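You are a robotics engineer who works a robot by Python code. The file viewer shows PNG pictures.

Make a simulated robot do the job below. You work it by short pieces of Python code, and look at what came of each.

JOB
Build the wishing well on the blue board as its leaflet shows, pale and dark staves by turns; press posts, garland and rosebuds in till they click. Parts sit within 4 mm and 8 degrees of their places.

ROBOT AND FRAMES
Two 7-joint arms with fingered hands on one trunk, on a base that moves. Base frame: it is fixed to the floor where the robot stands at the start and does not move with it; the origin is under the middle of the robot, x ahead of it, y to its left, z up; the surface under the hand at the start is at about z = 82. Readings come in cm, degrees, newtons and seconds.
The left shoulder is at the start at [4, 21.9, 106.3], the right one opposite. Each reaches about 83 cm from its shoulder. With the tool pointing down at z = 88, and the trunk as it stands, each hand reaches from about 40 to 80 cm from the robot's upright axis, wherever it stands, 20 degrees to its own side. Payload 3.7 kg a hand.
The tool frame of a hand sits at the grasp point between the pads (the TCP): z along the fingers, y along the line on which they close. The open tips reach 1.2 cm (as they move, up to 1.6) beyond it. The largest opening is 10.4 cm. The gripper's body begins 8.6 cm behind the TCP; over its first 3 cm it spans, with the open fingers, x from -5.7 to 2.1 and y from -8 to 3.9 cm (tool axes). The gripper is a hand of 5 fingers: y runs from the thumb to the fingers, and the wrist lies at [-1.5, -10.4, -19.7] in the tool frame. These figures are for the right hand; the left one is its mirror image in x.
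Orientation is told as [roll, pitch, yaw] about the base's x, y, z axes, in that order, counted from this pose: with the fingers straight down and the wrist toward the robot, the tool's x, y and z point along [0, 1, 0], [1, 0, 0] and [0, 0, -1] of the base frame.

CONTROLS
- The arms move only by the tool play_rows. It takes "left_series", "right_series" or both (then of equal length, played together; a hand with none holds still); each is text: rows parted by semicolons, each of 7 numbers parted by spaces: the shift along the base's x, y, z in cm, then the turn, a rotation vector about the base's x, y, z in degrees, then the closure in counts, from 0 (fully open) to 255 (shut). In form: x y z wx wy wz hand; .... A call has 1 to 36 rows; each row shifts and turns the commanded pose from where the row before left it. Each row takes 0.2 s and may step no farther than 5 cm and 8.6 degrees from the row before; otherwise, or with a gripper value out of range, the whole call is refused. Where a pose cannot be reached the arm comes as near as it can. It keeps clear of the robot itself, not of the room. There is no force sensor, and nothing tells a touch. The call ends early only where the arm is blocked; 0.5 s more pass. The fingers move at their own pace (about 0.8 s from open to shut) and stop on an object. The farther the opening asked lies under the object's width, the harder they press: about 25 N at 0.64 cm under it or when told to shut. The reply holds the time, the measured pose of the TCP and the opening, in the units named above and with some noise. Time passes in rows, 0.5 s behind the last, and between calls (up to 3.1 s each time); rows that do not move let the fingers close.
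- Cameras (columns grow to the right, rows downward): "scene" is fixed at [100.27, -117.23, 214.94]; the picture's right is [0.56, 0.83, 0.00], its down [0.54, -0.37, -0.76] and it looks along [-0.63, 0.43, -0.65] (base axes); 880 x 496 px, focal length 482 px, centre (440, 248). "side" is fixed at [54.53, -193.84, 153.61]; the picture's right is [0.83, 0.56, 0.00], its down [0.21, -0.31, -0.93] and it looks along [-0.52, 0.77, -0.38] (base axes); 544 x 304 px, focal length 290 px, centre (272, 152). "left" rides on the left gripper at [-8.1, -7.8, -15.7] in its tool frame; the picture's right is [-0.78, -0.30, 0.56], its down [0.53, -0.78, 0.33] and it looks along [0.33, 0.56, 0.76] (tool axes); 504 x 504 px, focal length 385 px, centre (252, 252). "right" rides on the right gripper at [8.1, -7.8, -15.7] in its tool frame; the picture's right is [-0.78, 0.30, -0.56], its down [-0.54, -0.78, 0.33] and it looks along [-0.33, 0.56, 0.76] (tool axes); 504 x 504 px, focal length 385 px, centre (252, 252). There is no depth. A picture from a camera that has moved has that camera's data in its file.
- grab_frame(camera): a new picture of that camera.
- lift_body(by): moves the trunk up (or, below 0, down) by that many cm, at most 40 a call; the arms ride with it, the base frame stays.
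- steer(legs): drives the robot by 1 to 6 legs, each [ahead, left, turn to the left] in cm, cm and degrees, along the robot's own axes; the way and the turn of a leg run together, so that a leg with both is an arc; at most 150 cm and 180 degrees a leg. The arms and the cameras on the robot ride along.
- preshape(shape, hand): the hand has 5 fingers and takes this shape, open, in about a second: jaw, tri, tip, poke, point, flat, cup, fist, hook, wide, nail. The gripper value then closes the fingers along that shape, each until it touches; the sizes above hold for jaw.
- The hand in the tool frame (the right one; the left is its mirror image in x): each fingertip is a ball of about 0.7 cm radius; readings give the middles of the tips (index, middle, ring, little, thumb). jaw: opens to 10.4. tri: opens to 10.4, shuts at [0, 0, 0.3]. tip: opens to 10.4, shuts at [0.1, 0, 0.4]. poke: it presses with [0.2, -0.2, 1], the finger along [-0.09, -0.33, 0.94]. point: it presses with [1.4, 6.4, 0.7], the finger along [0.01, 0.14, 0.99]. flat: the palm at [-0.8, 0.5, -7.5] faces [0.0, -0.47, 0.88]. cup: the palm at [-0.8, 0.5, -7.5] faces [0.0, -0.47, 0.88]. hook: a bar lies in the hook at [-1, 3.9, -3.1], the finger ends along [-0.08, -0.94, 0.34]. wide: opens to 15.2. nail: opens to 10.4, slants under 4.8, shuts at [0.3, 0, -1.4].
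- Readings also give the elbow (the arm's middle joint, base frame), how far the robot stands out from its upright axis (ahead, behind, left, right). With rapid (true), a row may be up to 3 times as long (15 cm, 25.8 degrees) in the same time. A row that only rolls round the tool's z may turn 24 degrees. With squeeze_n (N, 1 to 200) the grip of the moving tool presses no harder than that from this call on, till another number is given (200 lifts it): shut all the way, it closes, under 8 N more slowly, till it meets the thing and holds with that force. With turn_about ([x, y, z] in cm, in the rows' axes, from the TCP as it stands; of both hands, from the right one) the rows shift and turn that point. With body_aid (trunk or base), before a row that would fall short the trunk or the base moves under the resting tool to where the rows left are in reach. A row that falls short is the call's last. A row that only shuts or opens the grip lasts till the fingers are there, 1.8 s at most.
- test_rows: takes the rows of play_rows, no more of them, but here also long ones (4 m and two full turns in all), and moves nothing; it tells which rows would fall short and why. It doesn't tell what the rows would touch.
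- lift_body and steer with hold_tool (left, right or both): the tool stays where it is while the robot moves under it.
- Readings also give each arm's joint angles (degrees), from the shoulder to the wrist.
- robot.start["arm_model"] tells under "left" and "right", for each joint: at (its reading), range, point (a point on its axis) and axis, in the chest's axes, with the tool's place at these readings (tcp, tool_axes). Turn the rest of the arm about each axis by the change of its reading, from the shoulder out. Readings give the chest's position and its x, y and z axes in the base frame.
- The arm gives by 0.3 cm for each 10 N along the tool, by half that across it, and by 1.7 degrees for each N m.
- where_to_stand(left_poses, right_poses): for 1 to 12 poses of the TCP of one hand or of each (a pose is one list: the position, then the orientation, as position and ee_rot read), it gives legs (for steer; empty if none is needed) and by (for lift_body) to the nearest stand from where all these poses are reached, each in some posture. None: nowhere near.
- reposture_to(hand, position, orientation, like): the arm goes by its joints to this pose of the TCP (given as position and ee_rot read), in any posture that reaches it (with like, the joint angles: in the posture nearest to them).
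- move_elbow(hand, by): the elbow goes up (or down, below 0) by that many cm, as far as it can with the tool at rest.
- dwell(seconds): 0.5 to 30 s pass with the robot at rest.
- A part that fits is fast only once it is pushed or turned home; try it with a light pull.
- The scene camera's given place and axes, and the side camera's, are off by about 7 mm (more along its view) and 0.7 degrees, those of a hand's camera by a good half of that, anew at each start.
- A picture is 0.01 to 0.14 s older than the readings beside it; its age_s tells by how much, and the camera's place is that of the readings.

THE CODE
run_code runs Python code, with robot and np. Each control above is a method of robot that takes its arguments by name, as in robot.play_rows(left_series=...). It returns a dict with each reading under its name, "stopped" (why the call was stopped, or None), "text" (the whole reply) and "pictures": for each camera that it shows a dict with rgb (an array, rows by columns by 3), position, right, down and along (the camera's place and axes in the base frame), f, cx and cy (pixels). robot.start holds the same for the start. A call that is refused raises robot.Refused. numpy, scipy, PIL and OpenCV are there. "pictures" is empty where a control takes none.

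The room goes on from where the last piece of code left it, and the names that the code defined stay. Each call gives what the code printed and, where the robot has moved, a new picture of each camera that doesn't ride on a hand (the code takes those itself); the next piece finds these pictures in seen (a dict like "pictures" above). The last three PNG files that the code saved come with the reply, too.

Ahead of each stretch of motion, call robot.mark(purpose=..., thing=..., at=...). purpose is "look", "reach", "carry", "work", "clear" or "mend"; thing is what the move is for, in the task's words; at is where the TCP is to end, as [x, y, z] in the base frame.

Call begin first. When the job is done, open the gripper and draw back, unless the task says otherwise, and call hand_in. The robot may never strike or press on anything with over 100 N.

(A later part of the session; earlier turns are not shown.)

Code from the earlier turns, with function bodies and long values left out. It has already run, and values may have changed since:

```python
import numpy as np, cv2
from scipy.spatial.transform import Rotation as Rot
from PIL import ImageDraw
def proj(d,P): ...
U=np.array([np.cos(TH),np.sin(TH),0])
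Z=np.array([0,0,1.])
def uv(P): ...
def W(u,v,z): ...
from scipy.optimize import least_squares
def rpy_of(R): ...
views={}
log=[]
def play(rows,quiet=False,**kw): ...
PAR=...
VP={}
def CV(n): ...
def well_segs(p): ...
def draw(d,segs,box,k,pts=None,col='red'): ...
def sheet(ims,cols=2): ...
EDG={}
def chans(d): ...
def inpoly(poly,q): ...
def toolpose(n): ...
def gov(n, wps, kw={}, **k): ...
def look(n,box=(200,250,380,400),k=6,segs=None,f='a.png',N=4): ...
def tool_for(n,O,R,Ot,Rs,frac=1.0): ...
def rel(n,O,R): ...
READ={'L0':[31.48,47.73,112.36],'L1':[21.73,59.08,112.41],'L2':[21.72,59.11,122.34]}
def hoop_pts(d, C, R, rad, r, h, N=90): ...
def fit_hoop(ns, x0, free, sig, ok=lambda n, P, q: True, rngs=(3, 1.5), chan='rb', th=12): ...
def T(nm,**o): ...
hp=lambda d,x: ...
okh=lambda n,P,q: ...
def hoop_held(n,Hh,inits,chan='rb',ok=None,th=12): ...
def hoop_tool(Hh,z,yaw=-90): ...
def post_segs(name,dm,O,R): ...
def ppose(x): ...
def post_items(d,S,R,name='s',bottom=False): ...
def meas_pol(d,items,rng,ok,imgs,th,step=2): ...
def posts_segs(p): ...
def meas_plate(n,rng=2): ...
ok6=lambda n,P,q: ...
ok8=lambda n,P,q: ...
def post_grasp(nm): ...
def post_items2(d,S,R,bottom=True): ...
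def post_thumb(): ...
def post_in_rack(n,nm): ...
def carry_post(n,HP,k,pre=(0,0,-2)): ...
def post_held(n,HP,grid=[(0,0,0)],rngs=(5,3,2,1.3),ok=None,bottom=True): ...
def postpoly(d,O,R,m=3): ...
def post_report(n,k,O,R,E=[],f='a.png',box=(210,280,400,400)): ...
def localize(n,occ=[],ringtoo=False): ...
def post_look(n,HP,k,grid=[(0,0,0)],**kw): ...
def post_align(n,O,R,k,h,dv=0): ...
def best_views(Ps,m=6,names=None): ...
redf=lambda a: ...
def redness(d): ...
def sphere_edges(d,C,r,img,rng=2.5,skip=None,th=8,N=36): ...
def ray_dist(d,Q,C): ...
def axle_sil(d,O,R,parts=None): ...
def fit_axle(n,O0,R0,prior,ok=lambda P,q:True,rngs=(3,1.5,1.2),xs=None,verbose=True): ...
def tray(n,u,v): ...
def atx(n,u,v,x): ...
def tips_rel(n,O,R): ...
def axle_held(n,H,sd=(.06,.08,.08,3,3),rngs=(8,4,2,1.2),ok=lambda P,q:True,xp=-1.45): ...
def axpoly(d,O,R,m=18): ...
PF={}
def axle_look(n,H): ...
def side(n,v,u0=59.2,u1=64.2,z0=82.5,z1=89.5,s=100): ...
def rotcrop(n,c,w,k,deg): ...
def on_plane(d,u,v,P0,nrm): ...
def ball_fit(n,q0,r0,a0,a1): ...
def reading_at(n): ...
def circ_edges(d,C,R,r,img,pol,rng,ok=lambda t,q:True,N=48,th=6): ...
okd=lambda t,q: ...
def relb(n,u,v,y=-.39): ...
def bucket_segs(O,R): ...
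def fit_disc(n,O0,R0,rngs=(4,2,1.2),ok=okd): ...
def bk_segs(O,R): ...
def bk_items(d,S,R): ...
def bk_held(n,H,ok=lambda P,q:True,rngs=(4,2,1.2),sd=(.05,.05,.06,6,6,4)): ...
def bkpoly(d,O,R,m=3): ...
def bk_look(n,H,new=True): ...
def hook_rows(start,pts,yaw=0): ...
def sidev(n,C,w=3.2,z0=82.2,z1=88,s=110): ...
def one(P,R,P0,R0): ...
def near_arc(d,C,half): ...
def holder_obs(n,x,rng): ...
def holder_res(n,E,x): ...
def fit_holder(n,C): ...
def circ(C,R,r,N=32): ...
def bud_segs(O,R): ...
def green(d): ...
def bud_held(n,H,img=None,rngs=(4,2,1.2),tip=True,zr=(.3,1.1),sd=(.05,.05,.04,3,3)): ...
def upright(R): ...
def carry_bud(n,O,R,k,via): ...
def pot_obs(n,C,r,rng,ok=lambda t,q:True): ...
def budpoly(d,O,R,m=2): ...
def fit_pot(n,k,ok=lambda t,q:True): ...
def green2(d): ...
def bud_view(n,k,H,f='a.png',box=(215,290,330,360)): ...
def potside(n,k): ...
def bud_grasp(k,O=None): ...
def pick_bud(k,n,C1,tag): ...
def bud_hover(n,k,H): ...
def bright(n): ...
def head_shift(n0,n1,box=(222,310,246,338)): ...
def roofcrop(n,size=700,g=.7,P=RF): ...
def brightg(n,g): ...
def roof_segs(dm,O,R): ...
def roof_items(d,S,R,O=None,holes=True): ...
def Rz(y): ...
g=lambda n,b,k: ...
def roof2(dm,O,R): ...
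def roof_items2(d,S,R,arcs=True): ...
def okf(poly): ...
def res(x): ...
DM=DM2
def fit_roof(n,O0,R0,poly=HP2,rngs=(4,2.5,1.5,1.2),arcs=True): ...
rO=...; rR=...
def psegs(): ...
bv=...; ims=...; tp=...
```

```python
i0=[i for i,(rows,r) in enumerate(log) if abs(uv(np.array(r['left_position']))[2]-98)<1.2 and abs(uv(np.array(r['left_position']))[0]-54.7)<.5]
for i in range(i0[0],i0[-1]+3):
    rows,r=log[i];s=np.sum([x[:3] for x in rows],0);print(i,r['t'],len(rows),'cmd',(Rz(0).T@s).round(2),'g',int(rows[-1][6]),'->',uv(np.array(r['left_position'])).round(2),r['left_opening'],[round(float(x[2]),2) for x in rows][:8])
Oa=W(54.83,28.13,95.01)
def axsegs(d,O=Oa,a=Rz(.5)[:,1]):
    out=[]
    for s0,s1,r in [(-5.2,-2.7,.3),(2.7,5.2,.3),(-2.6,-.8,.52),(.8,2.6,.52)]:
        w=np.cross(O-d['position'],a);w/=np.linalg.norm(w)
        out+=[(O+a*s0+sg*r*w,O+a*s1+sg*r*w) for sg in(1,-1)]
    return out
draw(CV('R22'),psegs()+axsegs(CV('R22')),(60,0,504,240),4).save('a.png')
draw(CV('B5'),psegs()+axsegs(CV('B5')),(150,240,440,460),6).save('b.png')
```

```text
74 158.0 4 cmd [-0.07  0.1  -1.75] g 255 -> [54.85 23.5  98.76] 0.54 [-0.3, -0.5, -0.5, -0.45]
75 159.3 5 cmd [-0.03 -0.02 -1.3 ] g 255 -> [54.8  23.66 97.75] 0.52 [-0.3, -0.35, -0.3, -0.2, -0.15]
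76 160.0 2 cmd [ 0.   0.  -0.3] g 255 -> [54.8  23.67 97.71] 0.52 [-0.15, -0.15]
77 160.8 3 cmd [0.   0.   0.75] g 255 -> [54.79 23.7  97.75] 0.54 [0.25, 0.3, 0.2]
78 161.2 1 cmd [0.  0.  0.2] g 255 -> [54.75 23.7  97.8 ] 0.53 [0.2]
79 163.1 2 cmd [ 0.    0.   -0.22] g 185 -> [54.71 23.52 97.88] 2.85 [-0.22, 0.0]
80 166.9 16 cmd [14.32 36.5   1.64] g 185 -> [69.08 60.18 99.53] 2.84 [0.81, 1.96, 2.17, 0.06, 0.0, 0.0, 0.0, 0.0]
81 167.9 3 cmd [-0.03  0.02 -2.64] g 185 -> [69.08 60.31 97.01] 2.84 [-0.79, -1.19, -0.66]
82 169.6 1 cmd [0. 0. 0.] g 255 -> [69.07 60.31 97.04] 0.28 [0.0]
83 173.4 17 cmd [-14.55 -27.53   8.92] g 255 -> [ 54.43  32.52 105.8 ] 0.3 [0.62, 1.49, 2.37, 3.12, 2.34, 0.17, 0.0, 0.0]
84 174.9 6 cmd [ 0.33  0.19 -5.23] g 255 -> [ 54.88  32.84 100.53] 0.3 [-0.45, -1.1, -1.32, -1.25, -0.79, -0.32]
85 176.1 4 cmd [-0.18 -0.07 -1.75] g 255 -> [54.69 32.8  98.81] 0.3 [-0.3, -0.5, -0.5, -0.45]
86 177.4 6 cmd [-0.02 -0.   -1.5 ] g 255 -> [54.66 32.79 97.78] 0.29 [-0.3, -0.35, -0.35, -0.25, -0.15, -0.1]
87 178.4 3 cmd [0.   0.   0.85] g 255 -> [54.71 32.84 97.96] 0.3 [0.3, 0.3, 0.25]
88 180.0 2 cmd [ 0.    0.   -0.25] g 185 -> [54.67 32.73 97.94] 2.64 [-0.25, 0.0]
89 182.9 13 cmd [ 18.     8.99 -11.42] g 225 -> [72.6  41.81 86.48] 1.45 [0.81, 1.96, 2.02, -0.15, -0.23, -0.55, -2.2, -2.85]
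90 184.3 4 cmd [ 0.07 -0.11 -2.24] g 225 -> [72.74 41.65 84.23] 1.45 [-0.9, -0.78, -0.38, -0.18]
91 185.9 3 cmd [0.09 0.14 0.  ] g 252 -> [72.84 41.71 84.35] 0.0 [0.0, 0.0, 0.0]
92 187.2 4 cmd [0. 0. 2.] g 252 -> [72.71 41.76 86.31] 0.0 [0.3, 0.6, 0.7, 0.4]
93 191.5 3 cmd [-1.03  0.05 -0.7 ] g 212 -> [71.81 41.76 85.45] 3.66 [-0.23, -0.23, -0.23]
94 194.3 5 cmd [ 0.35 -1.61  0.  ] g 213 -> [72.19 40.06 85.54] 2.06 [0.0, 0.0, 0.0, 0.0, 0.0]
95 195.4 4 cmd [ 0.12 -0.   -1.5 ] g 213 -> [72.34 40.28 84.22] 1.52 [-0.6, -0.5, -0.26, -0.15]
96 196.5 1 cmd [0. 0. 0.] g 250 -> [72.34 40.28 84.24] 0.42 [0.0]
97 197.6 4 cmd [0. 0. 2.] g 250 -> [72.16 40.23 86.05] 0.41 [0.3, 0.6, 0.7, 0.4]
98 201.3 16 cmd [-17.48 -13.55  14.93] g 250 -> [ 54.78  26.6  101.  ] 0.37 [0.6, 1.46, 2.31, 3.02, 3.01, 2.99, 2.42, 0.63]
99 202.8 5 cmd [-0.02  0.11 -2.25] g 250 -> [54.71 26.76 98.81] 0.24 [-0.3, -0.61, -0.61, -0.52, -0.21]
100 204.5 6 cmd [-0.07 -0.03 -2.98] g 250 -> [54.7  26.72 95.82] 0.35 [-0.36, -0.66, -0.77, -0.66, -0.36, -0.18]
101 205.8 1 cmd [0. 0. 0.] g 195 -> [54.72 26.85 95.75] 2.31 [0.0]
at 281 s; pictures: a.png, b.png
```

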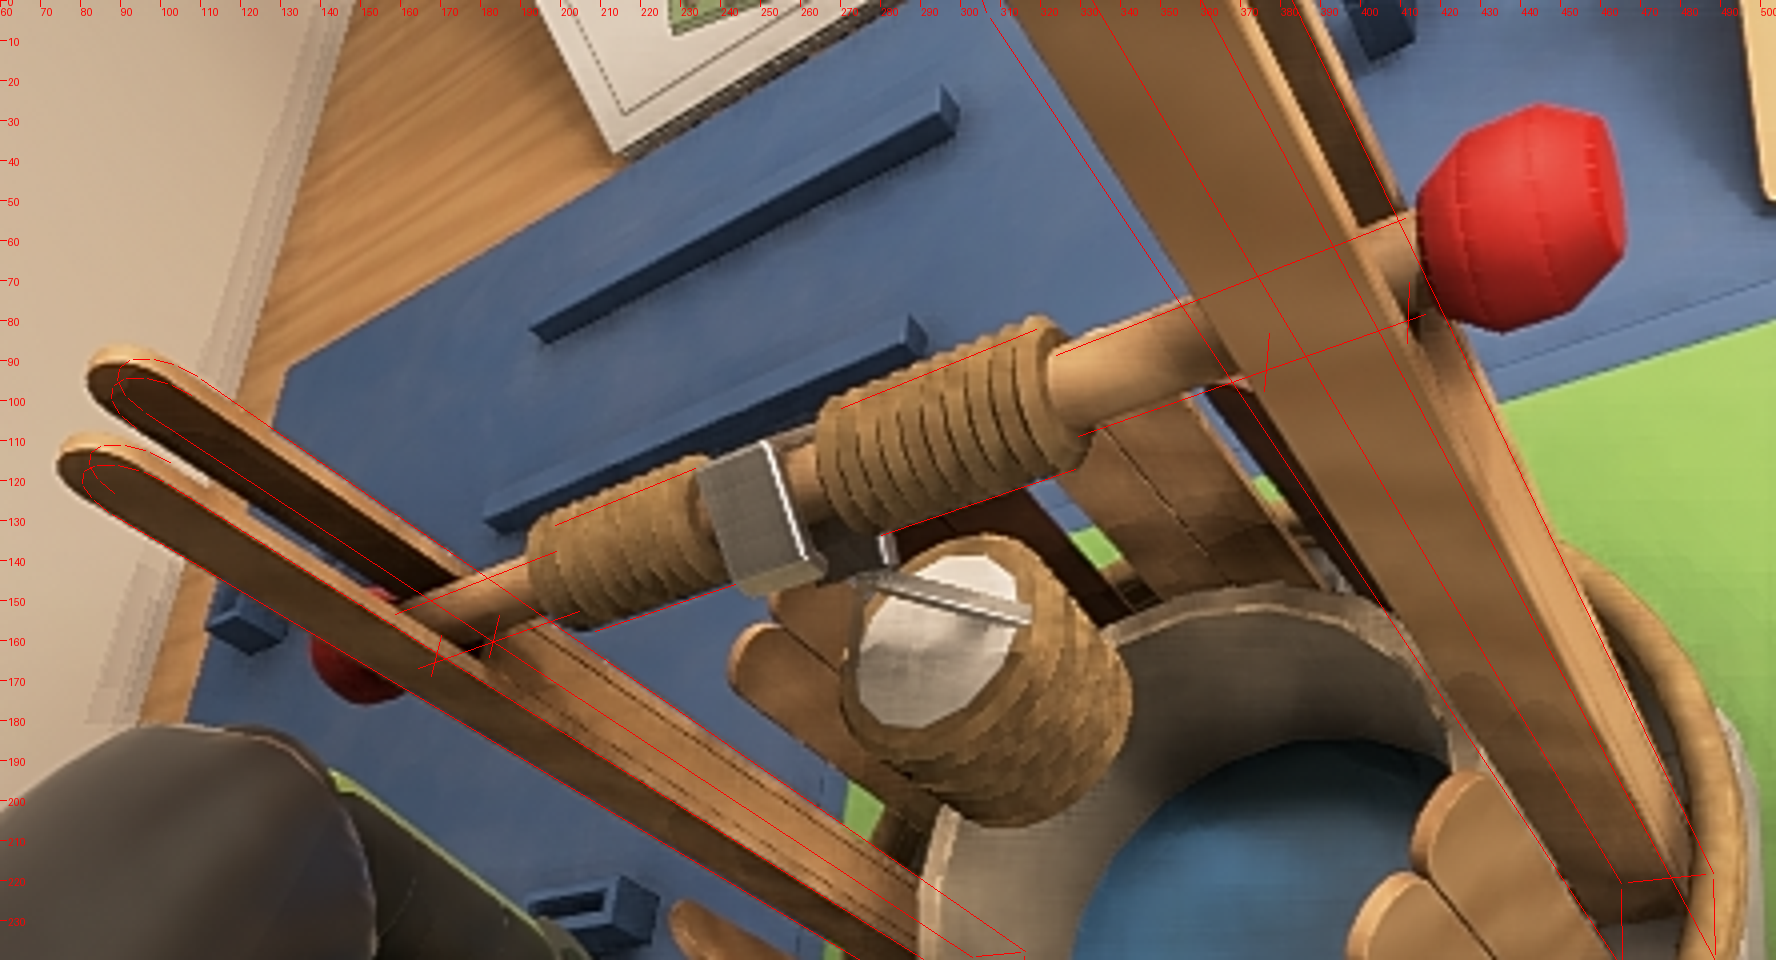

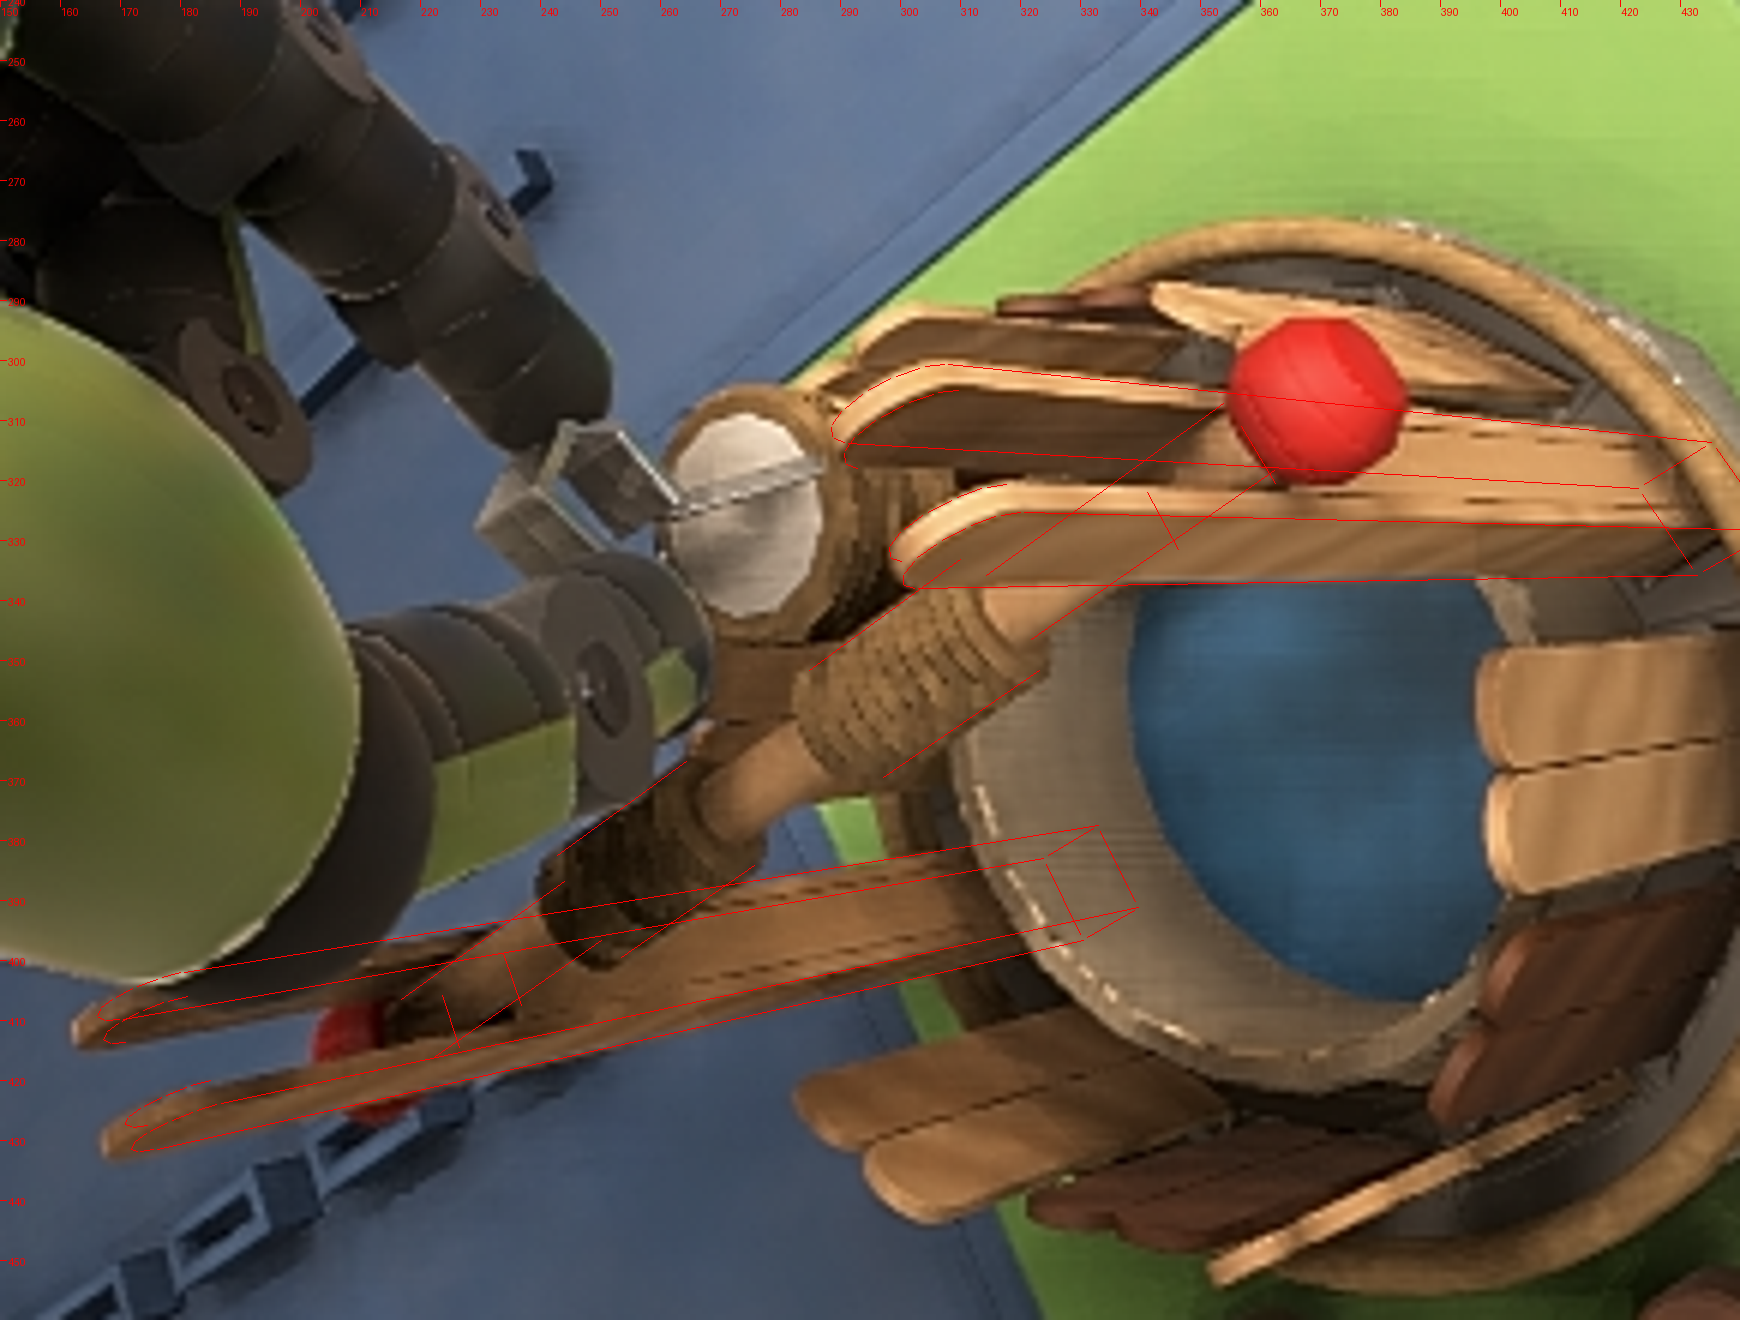

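```python
PV=['R18','R22','R24','R26','R19','R21','B5','B6','B8','X11','X12','X14','Q2c','Q2d','Q2e']
print([n for n in PV if n not in VP]);PV=[n for n in PV if n in VP]
HPB=[(0,150),(150,170),(255,275),(262,305),(272,335),(272,360),(255,385),(222,392),(200,410),(100,400),(0,504)]
def ppose2(x): # foot u,v,z ; lean about u, v ; yaw
    return W(*x[:3]),Rz(0)@Rot.from_rotvec(np.radians(x[3:6])).as_matrix()
x9=np.r_[uv(PF[9][0]),-.0,.1,0];x3=np.r_[uv(PF[3][0])+[0,0,.2],-.18,.14,0]
x=np.r_[x9,x3,PAR['pd'],np.zeros(3*len(PV))];xi=x.copy()
def SS(x): S=post_segs(9,x[12:16],*ppose2(x[:6]));S.update(post_segs(3,x[12:16],*ppose2(x[6:12])));return S
def cvo(n,x): d=dict(CVS[n]);i=16+3*PV.index(n);d['position']=d['position']+x[i:i+3];return d
CVS={n:CV(n) for n in PV}
for rng in (4,3,2,1.3):
    EE={};S=SS(x)
    for n in PV:
        d=cvo(n,x);im=chans(d);it=[]
        for k,sl in((9,slice(0,6)),(3,slice(6,12))):
            if k==3 and n[0]=='Q': continue
            it+=post_items(d,S,ppose2(x[sl])[1],k)
        def ok(P,q):
            z=P[2]
            return 4<q[0]<500 and 4<q[1]<500 and not inpoly(HPB,q) and z>87 and not (n[0] in 'RB' and 93.3<z<96.2)
        EE[n]=meas_pol(d,it,rng,ok,im,8)
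    def res(x,raw=False):
        S=SS(x);out=[];sp={}
        for n in PV:
            E=EE[n];ob=np.array([e[1:] for e in E]);q=proj(cvo(n,x),np.array([S[e[0]] for e in E]));t=q[:,1]-q[:,0];t/=np.linalg.norm(t,axis=1)[:,None];o=ob[:,:2]-q[:,0];e=t[:,0]*o[:,1]-t[:,1]*o[:,0];sp[n]=e
            sc=max(.4,rng/3);w=np.array([2. if e_[0][1]=='arc' else .7 for e_ in E])
            out.append(np.sign(e)*np.sqrt(np.log1p((e/sc)**2))*sc*w/.6)
        if raw: return sp
        return np.r_[np.concatenate(out),x[16:]/.02,(x[:12]-xi[:12])/np.tile([.1,.1,.5,2,2,.5],2),(x[12:16]-xi[12:16])/[.02,.02,.001,.1]]
    jac=lambda x:(lambda f0:np.stack([(res(x+1e-4*e)-f0)/1e-4 for e in np.eye(len(x))],1))(res(x))
    s=least_squares(res,x,jac=jac,method='lm',max_nfev=10);x=s.x
    tops=[uv(ppose2(x[sl])[0]+ppose2(x[sl])[1][:,2]*x[14]).round(2) for sl in(slice(0,6),slice(6,12))]
    print(rng,x[:16].round(2),tops)
print({n:(len(e),np.median(np.abs(e)).round(2),x[16+3*i:19+3*i].round(2).tolist()) for i,(n,e) in enumerate(res(x,True).items())})
XP=x.copy();S=SS(x);ims=[]
for n,k in [('R18',3),('R26',3),('R19',3),('B5',3),('B5',9),('B8',9),('X14',9),('Q2d',9),('Q2c',9),('X11',9)]:
    d=cvo(n,x);q=proj(d,PF[k][0]+PF[k][1][:,2]*14.3);b=(int(min(434,max(0,q[0]-35))),int(min(434,max(0,q[1]-35))));b=b+(b[0]+70,b[1]+70)
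    ims.append(draw(d,list(S.values()),b,5,pts=[e[1:3] for e in EE[n]]))
sheet(ims,5).save('a.png')
```

```text
['B8']
4 [ 5.473e+01  2.348e+01  8.383e+01 -9.000e-02  2.400e-01  8.000e-01
  5.471e+01  3.268e+01  8.406e+01 -2.100e-01 -1.000e-02  4.300e-01
  1.060e+00  9.800e-01  1.493e+01  3.970e+00] [array([54.79, 23.5 , 98.76]), array([54.71, 32.73, 98.99])]
3 [ 5.473e+01  2.347e+01  8.393e+01  0.000e+00  1.800e-01  1.700e-01
  5.475e+01  3.273e+01  8.406e+01  5.000e-02 -1.600e-01  6.000e-02
  1.080e+00  9.600e-01  1.493e+01  4.020e+00] [array([54.77, 23.47, 98.86]), array([54.7 , 32.71, 98.99])]
2 [ 5.473e+01  2.348e+01  8.399e+01  4.000e-02  1.700e-01  2.700e-01
  5.476e+01  3.276e+01  8.408e+01  1.600e-01 -2.000e-01 -6.000e-02
  1.090e+00  9.600e-01  1.493e+01  4.050e+00] [array([54.78, 23.47, 98.92]), array([54.71, 32.72, 99.01])]
1.3 [ 5.475e+01  2.348e+01  8.400e+01  6.000e-02  1.600e-01  2.600e-01
  5.477e+01  3.277e+01  8.408e+01  1.400e-01 -1.900e-01 -1.300e-01
  1.100e+00  9.600e-01  1.493e+01  4.080e+00] [array([54.79, 23.47, 98.93]), array([54.72, 32.73, 99.01])]
{'R18': (172, np.float64(0.11), [-0.0, 0.04, -0.0]), 'R22': (169, np.float64(0.09), [-0.01, 0.01, -0.01]), 'R24': (176, np.float64(0.13), [-0.01, -0.01, 0.01]), 'R26': (182, np.float64(0.11), [-0.02, 0.02, -0.01]), 'R19': (189, np.float64(0.2), [-0.03, -0.03, -0.0]), 'R21': (190, np.float64(0.12), [-0.01, 0.0, 0.01]), 'B5': (99, np.float64(0.17), [-0.01, 0.01, -0.01]), 'B6': (73, np.float64(0.14), [-0.02, -0.01, -0.02]), 'X11': (61, np.float64(0.37), [0.02, -0.01, 0.01]), 'X12': (55, np.float64(0.36), [0.06, 0.04, 0.04]), 'X14': (58, np.float64(0.11), [-0.0, -0.01, -0.01]), 'Q2c': (55, np.float64(0.11), [0.01, 0.01, 0.0]), 'Q2d': (72, np.float64(0.16), [0.01, -0.03, -0.0]), 'Q2e': (50, np.float64(0.15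), [0.03, -0.03, 0.0])}
Traceback (most recent call last):
  File "code192", line 37, in <module>
    d=cvo(n,x);q=proj(d,PF[k][0]+PF[k][1][:,2]*14.3);b=(int(min(434,max(0,q[0]-35))),int(min(434,max(0,q[1]-35))));b=b+(b[0]+70,b[1]+70)
  File "code192", line 9, in cvo
    def cvo(n,x): d=dict(CVS[n]);i=16+3*PV.index(n);d['position']=d['position']+x[i:i+3];return d
                         ~~~^^^
KeyError: 'B8'
at 281 s; pictures: none, as the robot has not moved
```

```python
PT=[ppose2(XP[sl])[0]+ppose2(XP[sl])[1][:,2]*XP[14] for sl in(slice(0,6),slice(6,12))]
PF={9:ppose2(XP[:6]),3:ppose2(XP[6:12])};PAR['pd']=XP[12:16].copy()
PM_=(PT[0]+PT[1])/2;Rs=Rz(0.43)
look('F5',f=None,N=2);Pt,Rt=toolpose('F5')
O,R,E=fit_roof('F5',Pt+Rt@rO,Rt@rR);rO,rR=rel('F5',O,R);print('rel',rO.round(2))
Ph,Rh=tool_for('F5',O,R,PM_+4.75*Z,Rs)
off=Ph-(PM_+4.75*Z)
robot.mark(purpose='carry',thing='roof',at=[float(x) for x in Ph-2*Z])
wps=[(W(71.2,16.1,97)+off,None,None),(W(67,19.3,105.6)+off,Rh,None),(W(57.2,26.3,105.5)+off,Rh,None),(Ph,Rh,None)]
gov('F5',wps,vmax=3.0,acc=.8,blend=3)
look('F6',f=None,N=4);Pt,Rt=toolpose('F6')
O,R,E=fit_roof('F6',Pt+Rt@rO,Rt@rR,rngs=(5,3,1.5,1.2),arcs=False);rO,rR=rel('F6',O,R);print('rel',rO.round(2))
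draw(CV('F6'),list(roof2(DM,O,R).values())+psegs()+[v for k,v in well_segs(PAR).items() if k[0]=='plate'],(0,0,504,504),2.4).save('a.png')
```

```text
F5 tool [71.57 15.83 89.5 ] [ 0.   -3.05  0.32]
fit 467 med 0.08 sd [0.01 0.01 0.02 0.09 0.08 0.05]
F5 roof [71.51 15.84 89.78] [ 0.17 -1.   -0.8 ]
rel [ 0.   -0.04 -0.28]
t 284.1 stop None uvz [ 54.53  28.08 103.31] rot [-0.1, -2.0, 25.7] open 0.89 elbow [ 28.  54. 120.] q [115.2, 74.4, -105.3, 121.1, 64.9, -77.5, 66.7] tips [-0.07, 0.98, 0.39] [0.01, -1.19, 0.24]
F6 tool [ 54.61  28.08 103.37] [-0.15 -2.02  1.8 ]
fit 389 med 0.07 sd [0.01 0.01 0.02 0.13 0.12 0.08]
F6 roof [ 54.58  28.09 103.65] [-0.04  0.44  0.71]
rel [ 0.01 -0.02 -0.27]
at 284 s; pictures: scene, side, a.png
```

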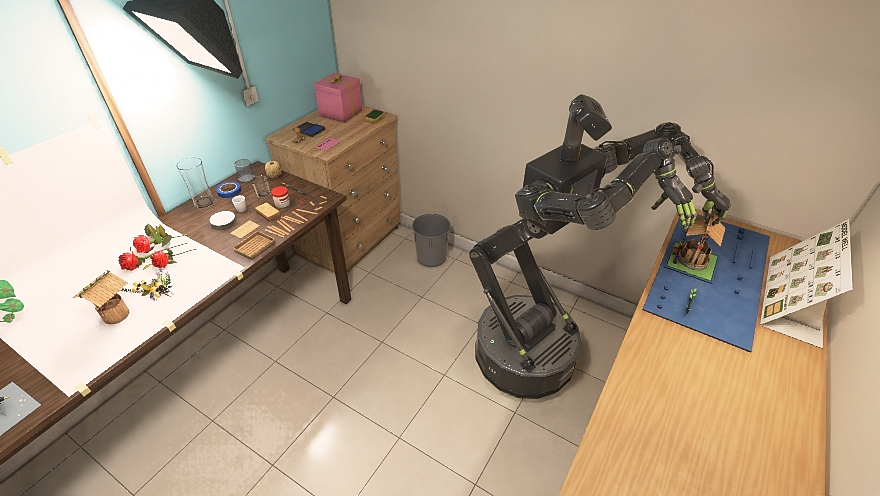

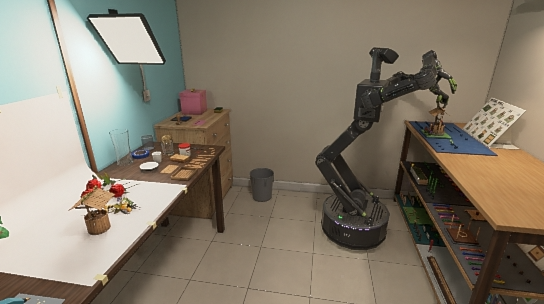

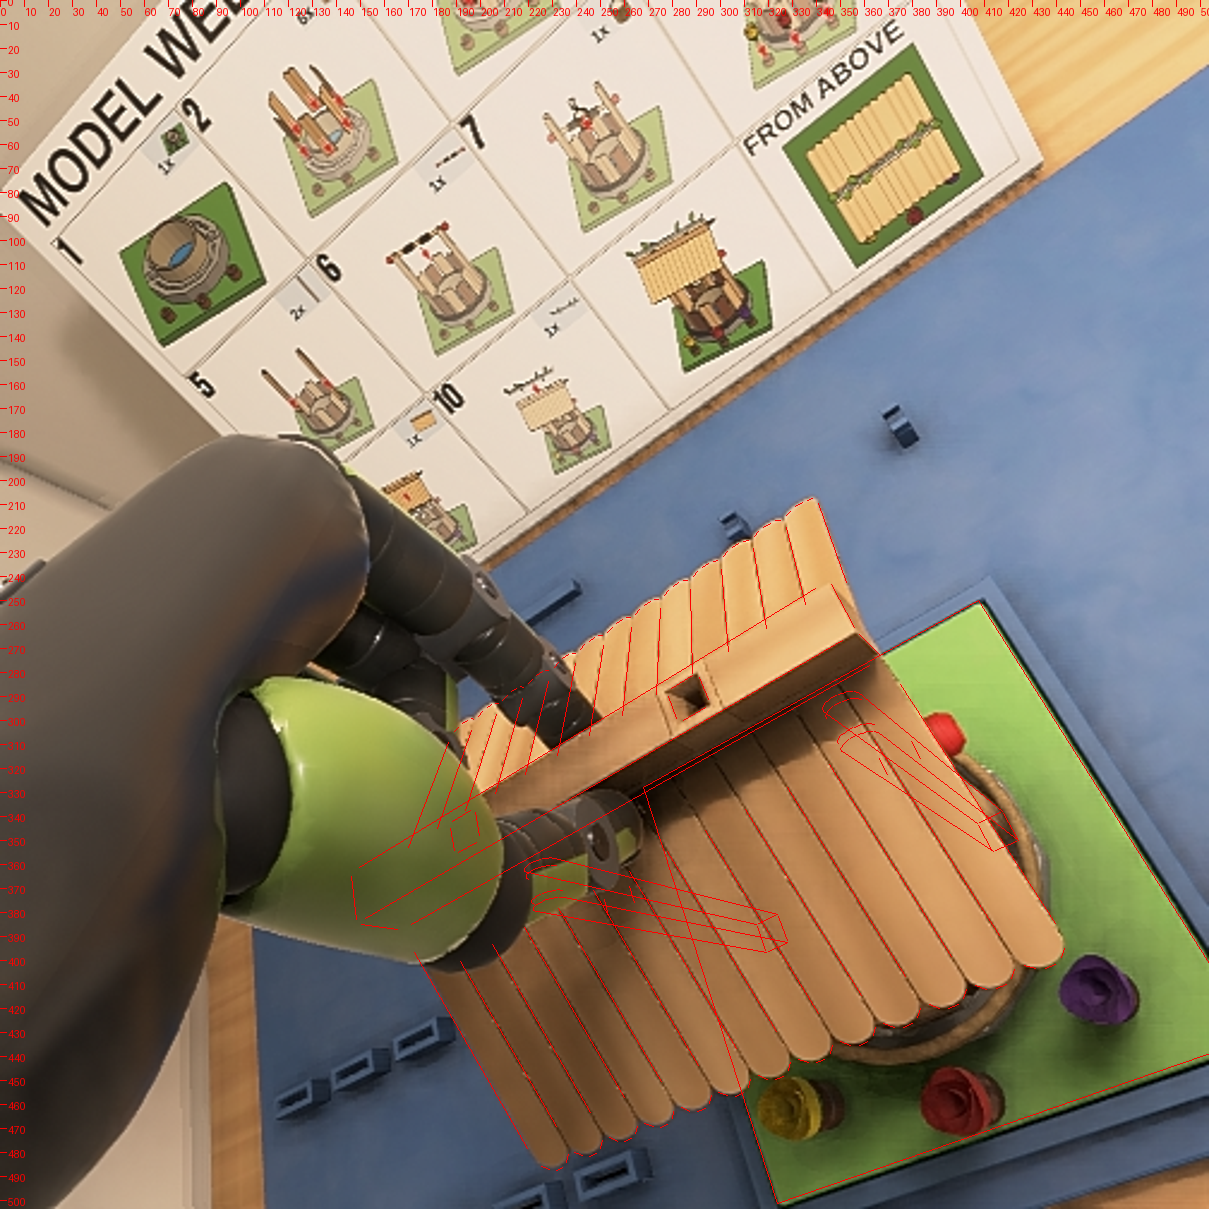

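```python
def roofpoly(d,O,R,m=4):
    L,w,hs,e,ez,ho,hw=DM
    q=proj(d,np.array([O+R@[a*x,b*L,z] for a in(-1,1) for b in(-1,1) for x,z in((w,0),(e,-ez),(e,-ez-.2))]));q=np.concatenate([q+o for o in ([m,0],[-m,0],[0,m],[0,-m])]);return cv2.convexHull(q.astype(np.float32))[:,0].tolist()
def loc_roof(n,O,R):
    h=rel(n,O,R);d=CV(n);localize(n,[roofpoly(d,O,R)]);Pt,Rt=toolpose(n);O,R=Pt+Rt@h[0],Rt@h[1]
    print(n,'tool',uv(Pt).round(2),'roof',uv(O).round(2),np.degrees(Rot.from_matrix(Rz(0).T@R).as_rotvec()).round(2))
    for s,p in zip((-1,1),PT): print('  post top in roof frame',(R.T@(p-O)).round(2))
    return O,R
O,R=loc_roof('F6',O,R)
draw(CV('F6'),[v for k,v in well_segs(PAR).items() if k[0]=='plate'],(280,230,504,504),4,pts=[e[1:3] for e in EDG['F6']]).save('a.png')
```

```text
vp [ 0.084  0.098  0.002  0.015 -0.012  0.007] 68
F6 tool [ 54.72  28.14 103.38] roof [ 54.69  28.14 103.65] [-0.03  0.42  0.71]
  post top in roof frame [ 0.07 -4.67 -4.72]
  post top in roof frame [ 0.12  4.59 -4.64]
at 284 s; pictures: a.png
```

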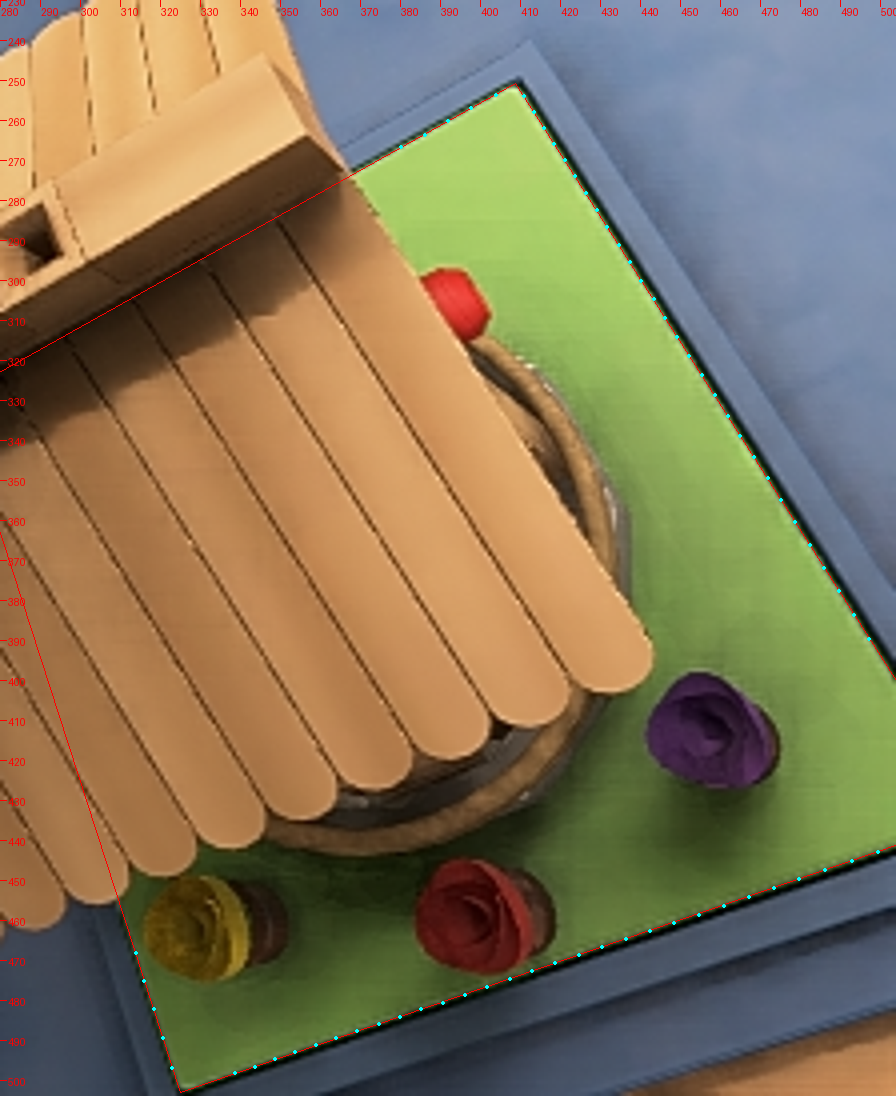

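```python
def roof_look(n,rO,rR):
    look(n,f=None,N=4);Pt,Rt=toolpose(n)
    O,R,E=fit_roof(n,Pt+Rt@rO,Rt@rR,rngs=(5,3,1.5,1.2),arcs=False);O,R=loc_roof(n,O,R);h=rel(n,O,R);print('rel',h[0].round(2));return O,R,h[0],h[1]
P1,R1=tool_for('F6',O,R,PM_+4.35*Z,Rs)
gov('F6',[(P1,R1,None),(P1-1.35*Z,R1,None)],vmax=.5,acc=.4,blend=.1)
O,R,rO,rR=roof_look('F7',rO,rR)
draw(CV('F7'),list(roof2(DM,O,R).values()),(150,180,504,504),3).save('a.png')
```

```text
t 285.4 stop None uvz [ 54.68  28.01 101.82] rot [0.1, -2.2, 25.1] open 0.89 elbow [ 28.  54. 120.] q [113.0, 74.7, -106.1, 121.6, 62.3, -75.4, 67.6] tips [-0.07, 0.98, 0.39] [0.01, -1.19, 0.24]
F7 tool [ 54.77  28.01 101.75] [ 0.12 -2.3   1.27]
fit 388 med 0.07 sd [0.01 0.01 0.02 0.13 0.13 0.08]
F7 roof [ 54.75  28.01 102.04] [-0.07  0.43  0.19]
vp [ 0.058  0.081  0.005  0.011 -0.008  0.005] 66
F7 tool [ 54.86  28.06 101.76] roof [ 54.83  28.07 102.05] [-0.06  0.42  0.19]
  post top in roof frame [-0.04 -4.59 -3.12]
  post top in roof frame [-0.08  4.67 -3.03]
rel [ 0.01 -0.02 -0.29]
at 285 s; pictures: scene, side, a.png
```

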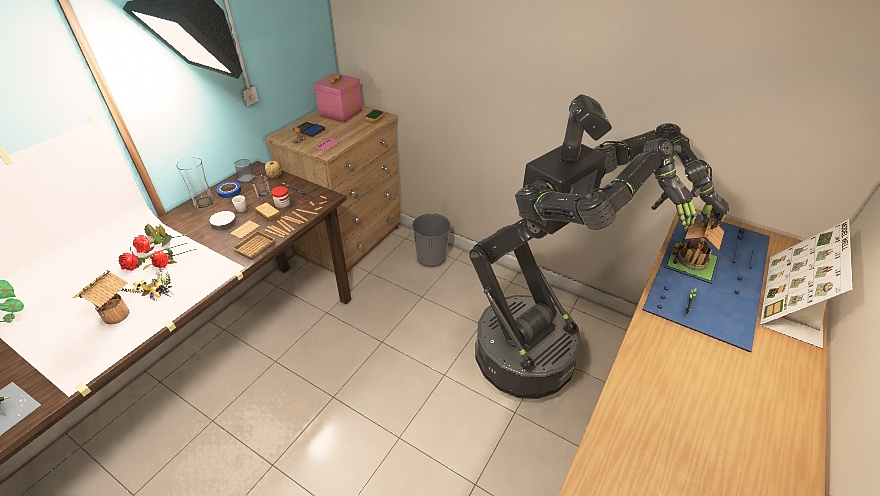

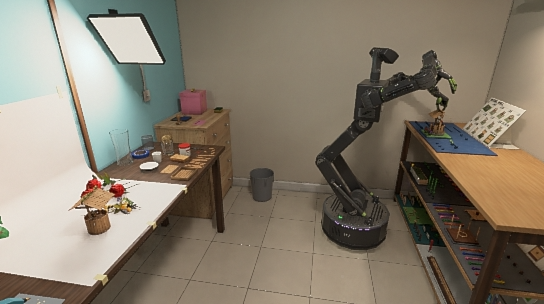

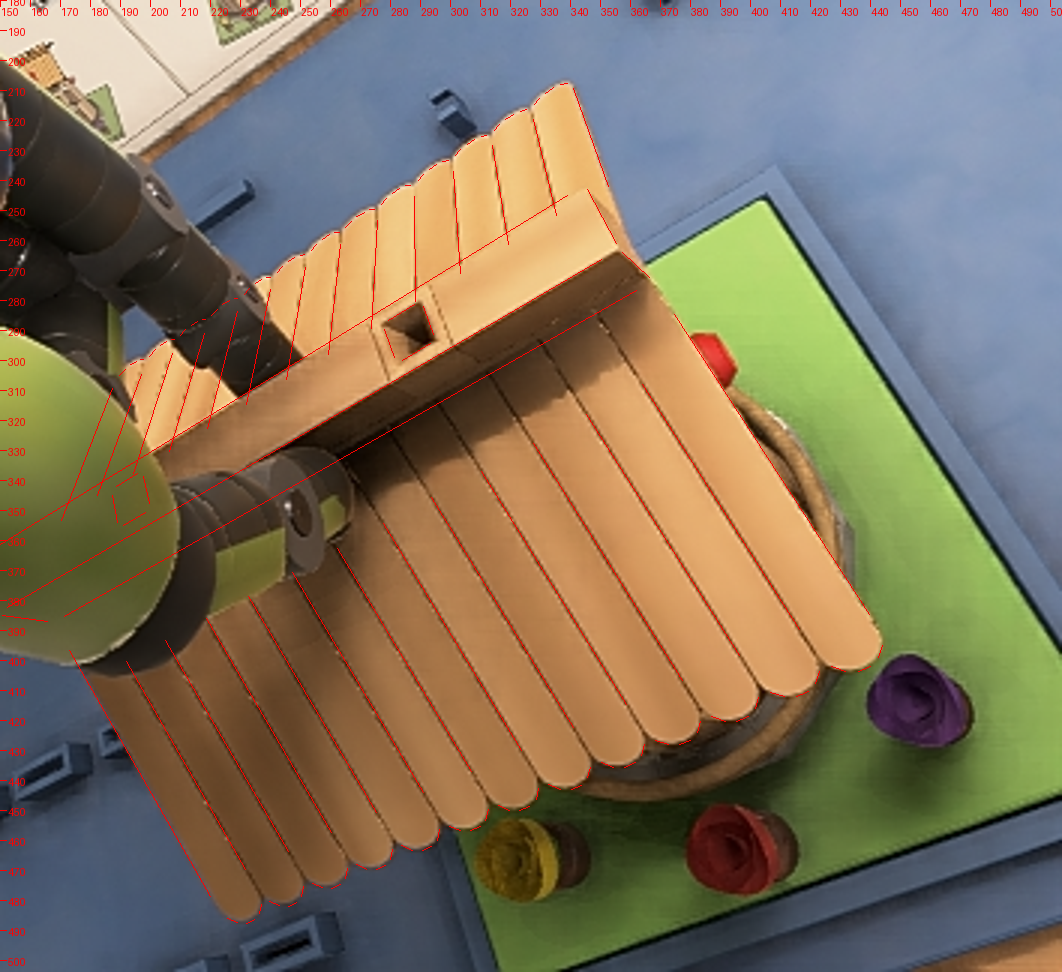

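```python
play([np.r_[-.25*Z-.04*U,0,0,0,255],np.r_[-.22*Z,0,0,0,255],np.r_[-.15*Z,0,0,0,255]])
O,R,rO,rR=roof_look('F8',rO,rR)
```

```text
t 286.2 stop None uvz [ 54.76  28.03 101.29] rot [0.0, -2.5, 25.2] open 0.88 elbow [ 28.  54. 119.] q [112.4, 75.0, -106.2, 122.0, 61.3, -74.8, 68.0] tips [-0.07, 0.98, 0.39] [0.01, -1.19, 0.24]
F8 tool [ 54.81  28.04 101.32] [-0.01 -2.53  1.25]
fit 367 med 0.07 sd [0.01 0.01 0.02 0.13 0.13 0.08]
F8 roof [ 54.79  28.06 101.83] [-0.12  0.29  0.12]
vp [ 0.002  0.049  0.04   0.007 -0.001  0.004] 64
F8 tool [ 54.83  28.08 101.36] roof [ 54.81  28.1  101.87] [-0.11  0.29  0.12]
  post top in roof frame [-0.02 -4.63 -2.95]
  post top in roof frame [-0.07  4.64 -2.85]
rel [ 0.02  0.01 -0.5 ]
at 286 s; pictures: scene, side
```

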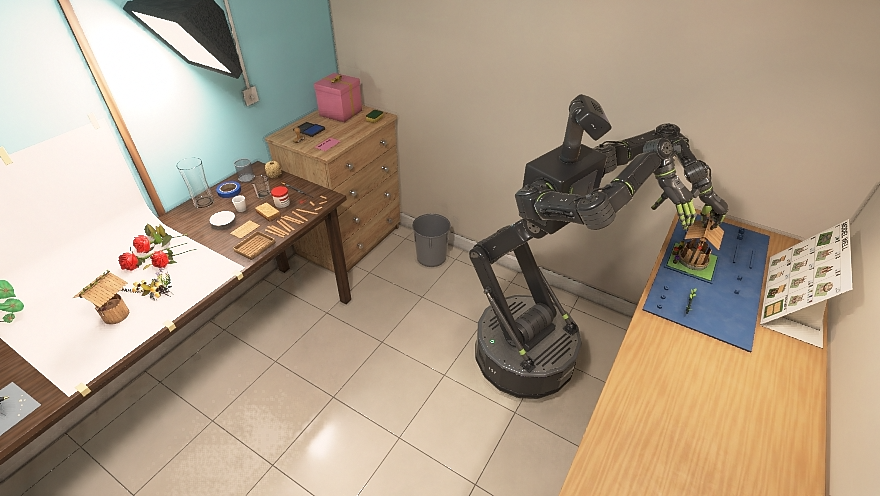

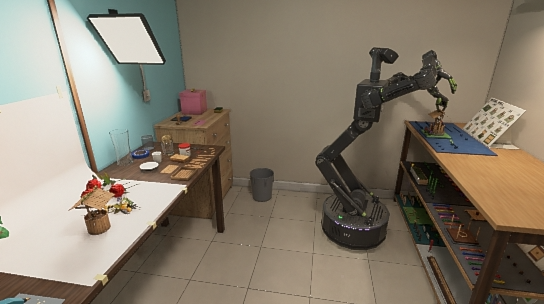

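```python
ROOF=(O.copy(),R.copy())
GP=[W(58.4,9.5,83),W(58.4,-3.8,83),W(58.4,9.5,86),W(58.4,-3.8,86)]
bv=best_views(GP,4);print(bv)
ims=[roofcrop(n,580,.65,GP) for _,n,_ in bv[:9]]
sheet(ims,3).save('a.png')
ims=[roofcrop(n,580,.65,GP) for _,n,_ in bv[9:18]]
sheet(ims,3).save('b.png')
```

```text
[(27.8, 'R17a', [211.0, 195.0]), (27.8, 'R17b', [212.0, 195.0]), (28.5, 'R11a', [188.0, 317.0]), (28.6, 'R11b', [190.0, 318.0]), (29.2, 'R17c', [233.0, 209.0]), (29.3, 'R16', [234.0, 213.0]), (29.3, 'R2', [190.0, 302.0]), (29.3, 'R3', [190.0, 303.0]), (29.5, 'R10', [222.0, 320.0]), (30.2, 'R11c', [228.0, 319.0]), (30.6, 'R1', [221.0, 303.0]), (30.9, 'R4', [229.0, 303.0]), (34.9, 'I4', [332.0, 87.0]), (36.5, 'H4', [344.0, 107.0]), (41.6, 'R9', [180.0, 98.0]), (41.7, 'R7', [182.0, 98.0]), (41.7, 'R8', [183.0, 98.0]), (41.9, 'R6', [187.0, 101.0]), (42.3, 'R5', [199.0, 104.0]), (46.5, 'K5', [180.0, 120.0]), (48.7, 'K4', [203.0, 141.0]), (48.7, 'K6', [232.0, 97.0])]
at 286 s; pictures: a.png, b.png
```

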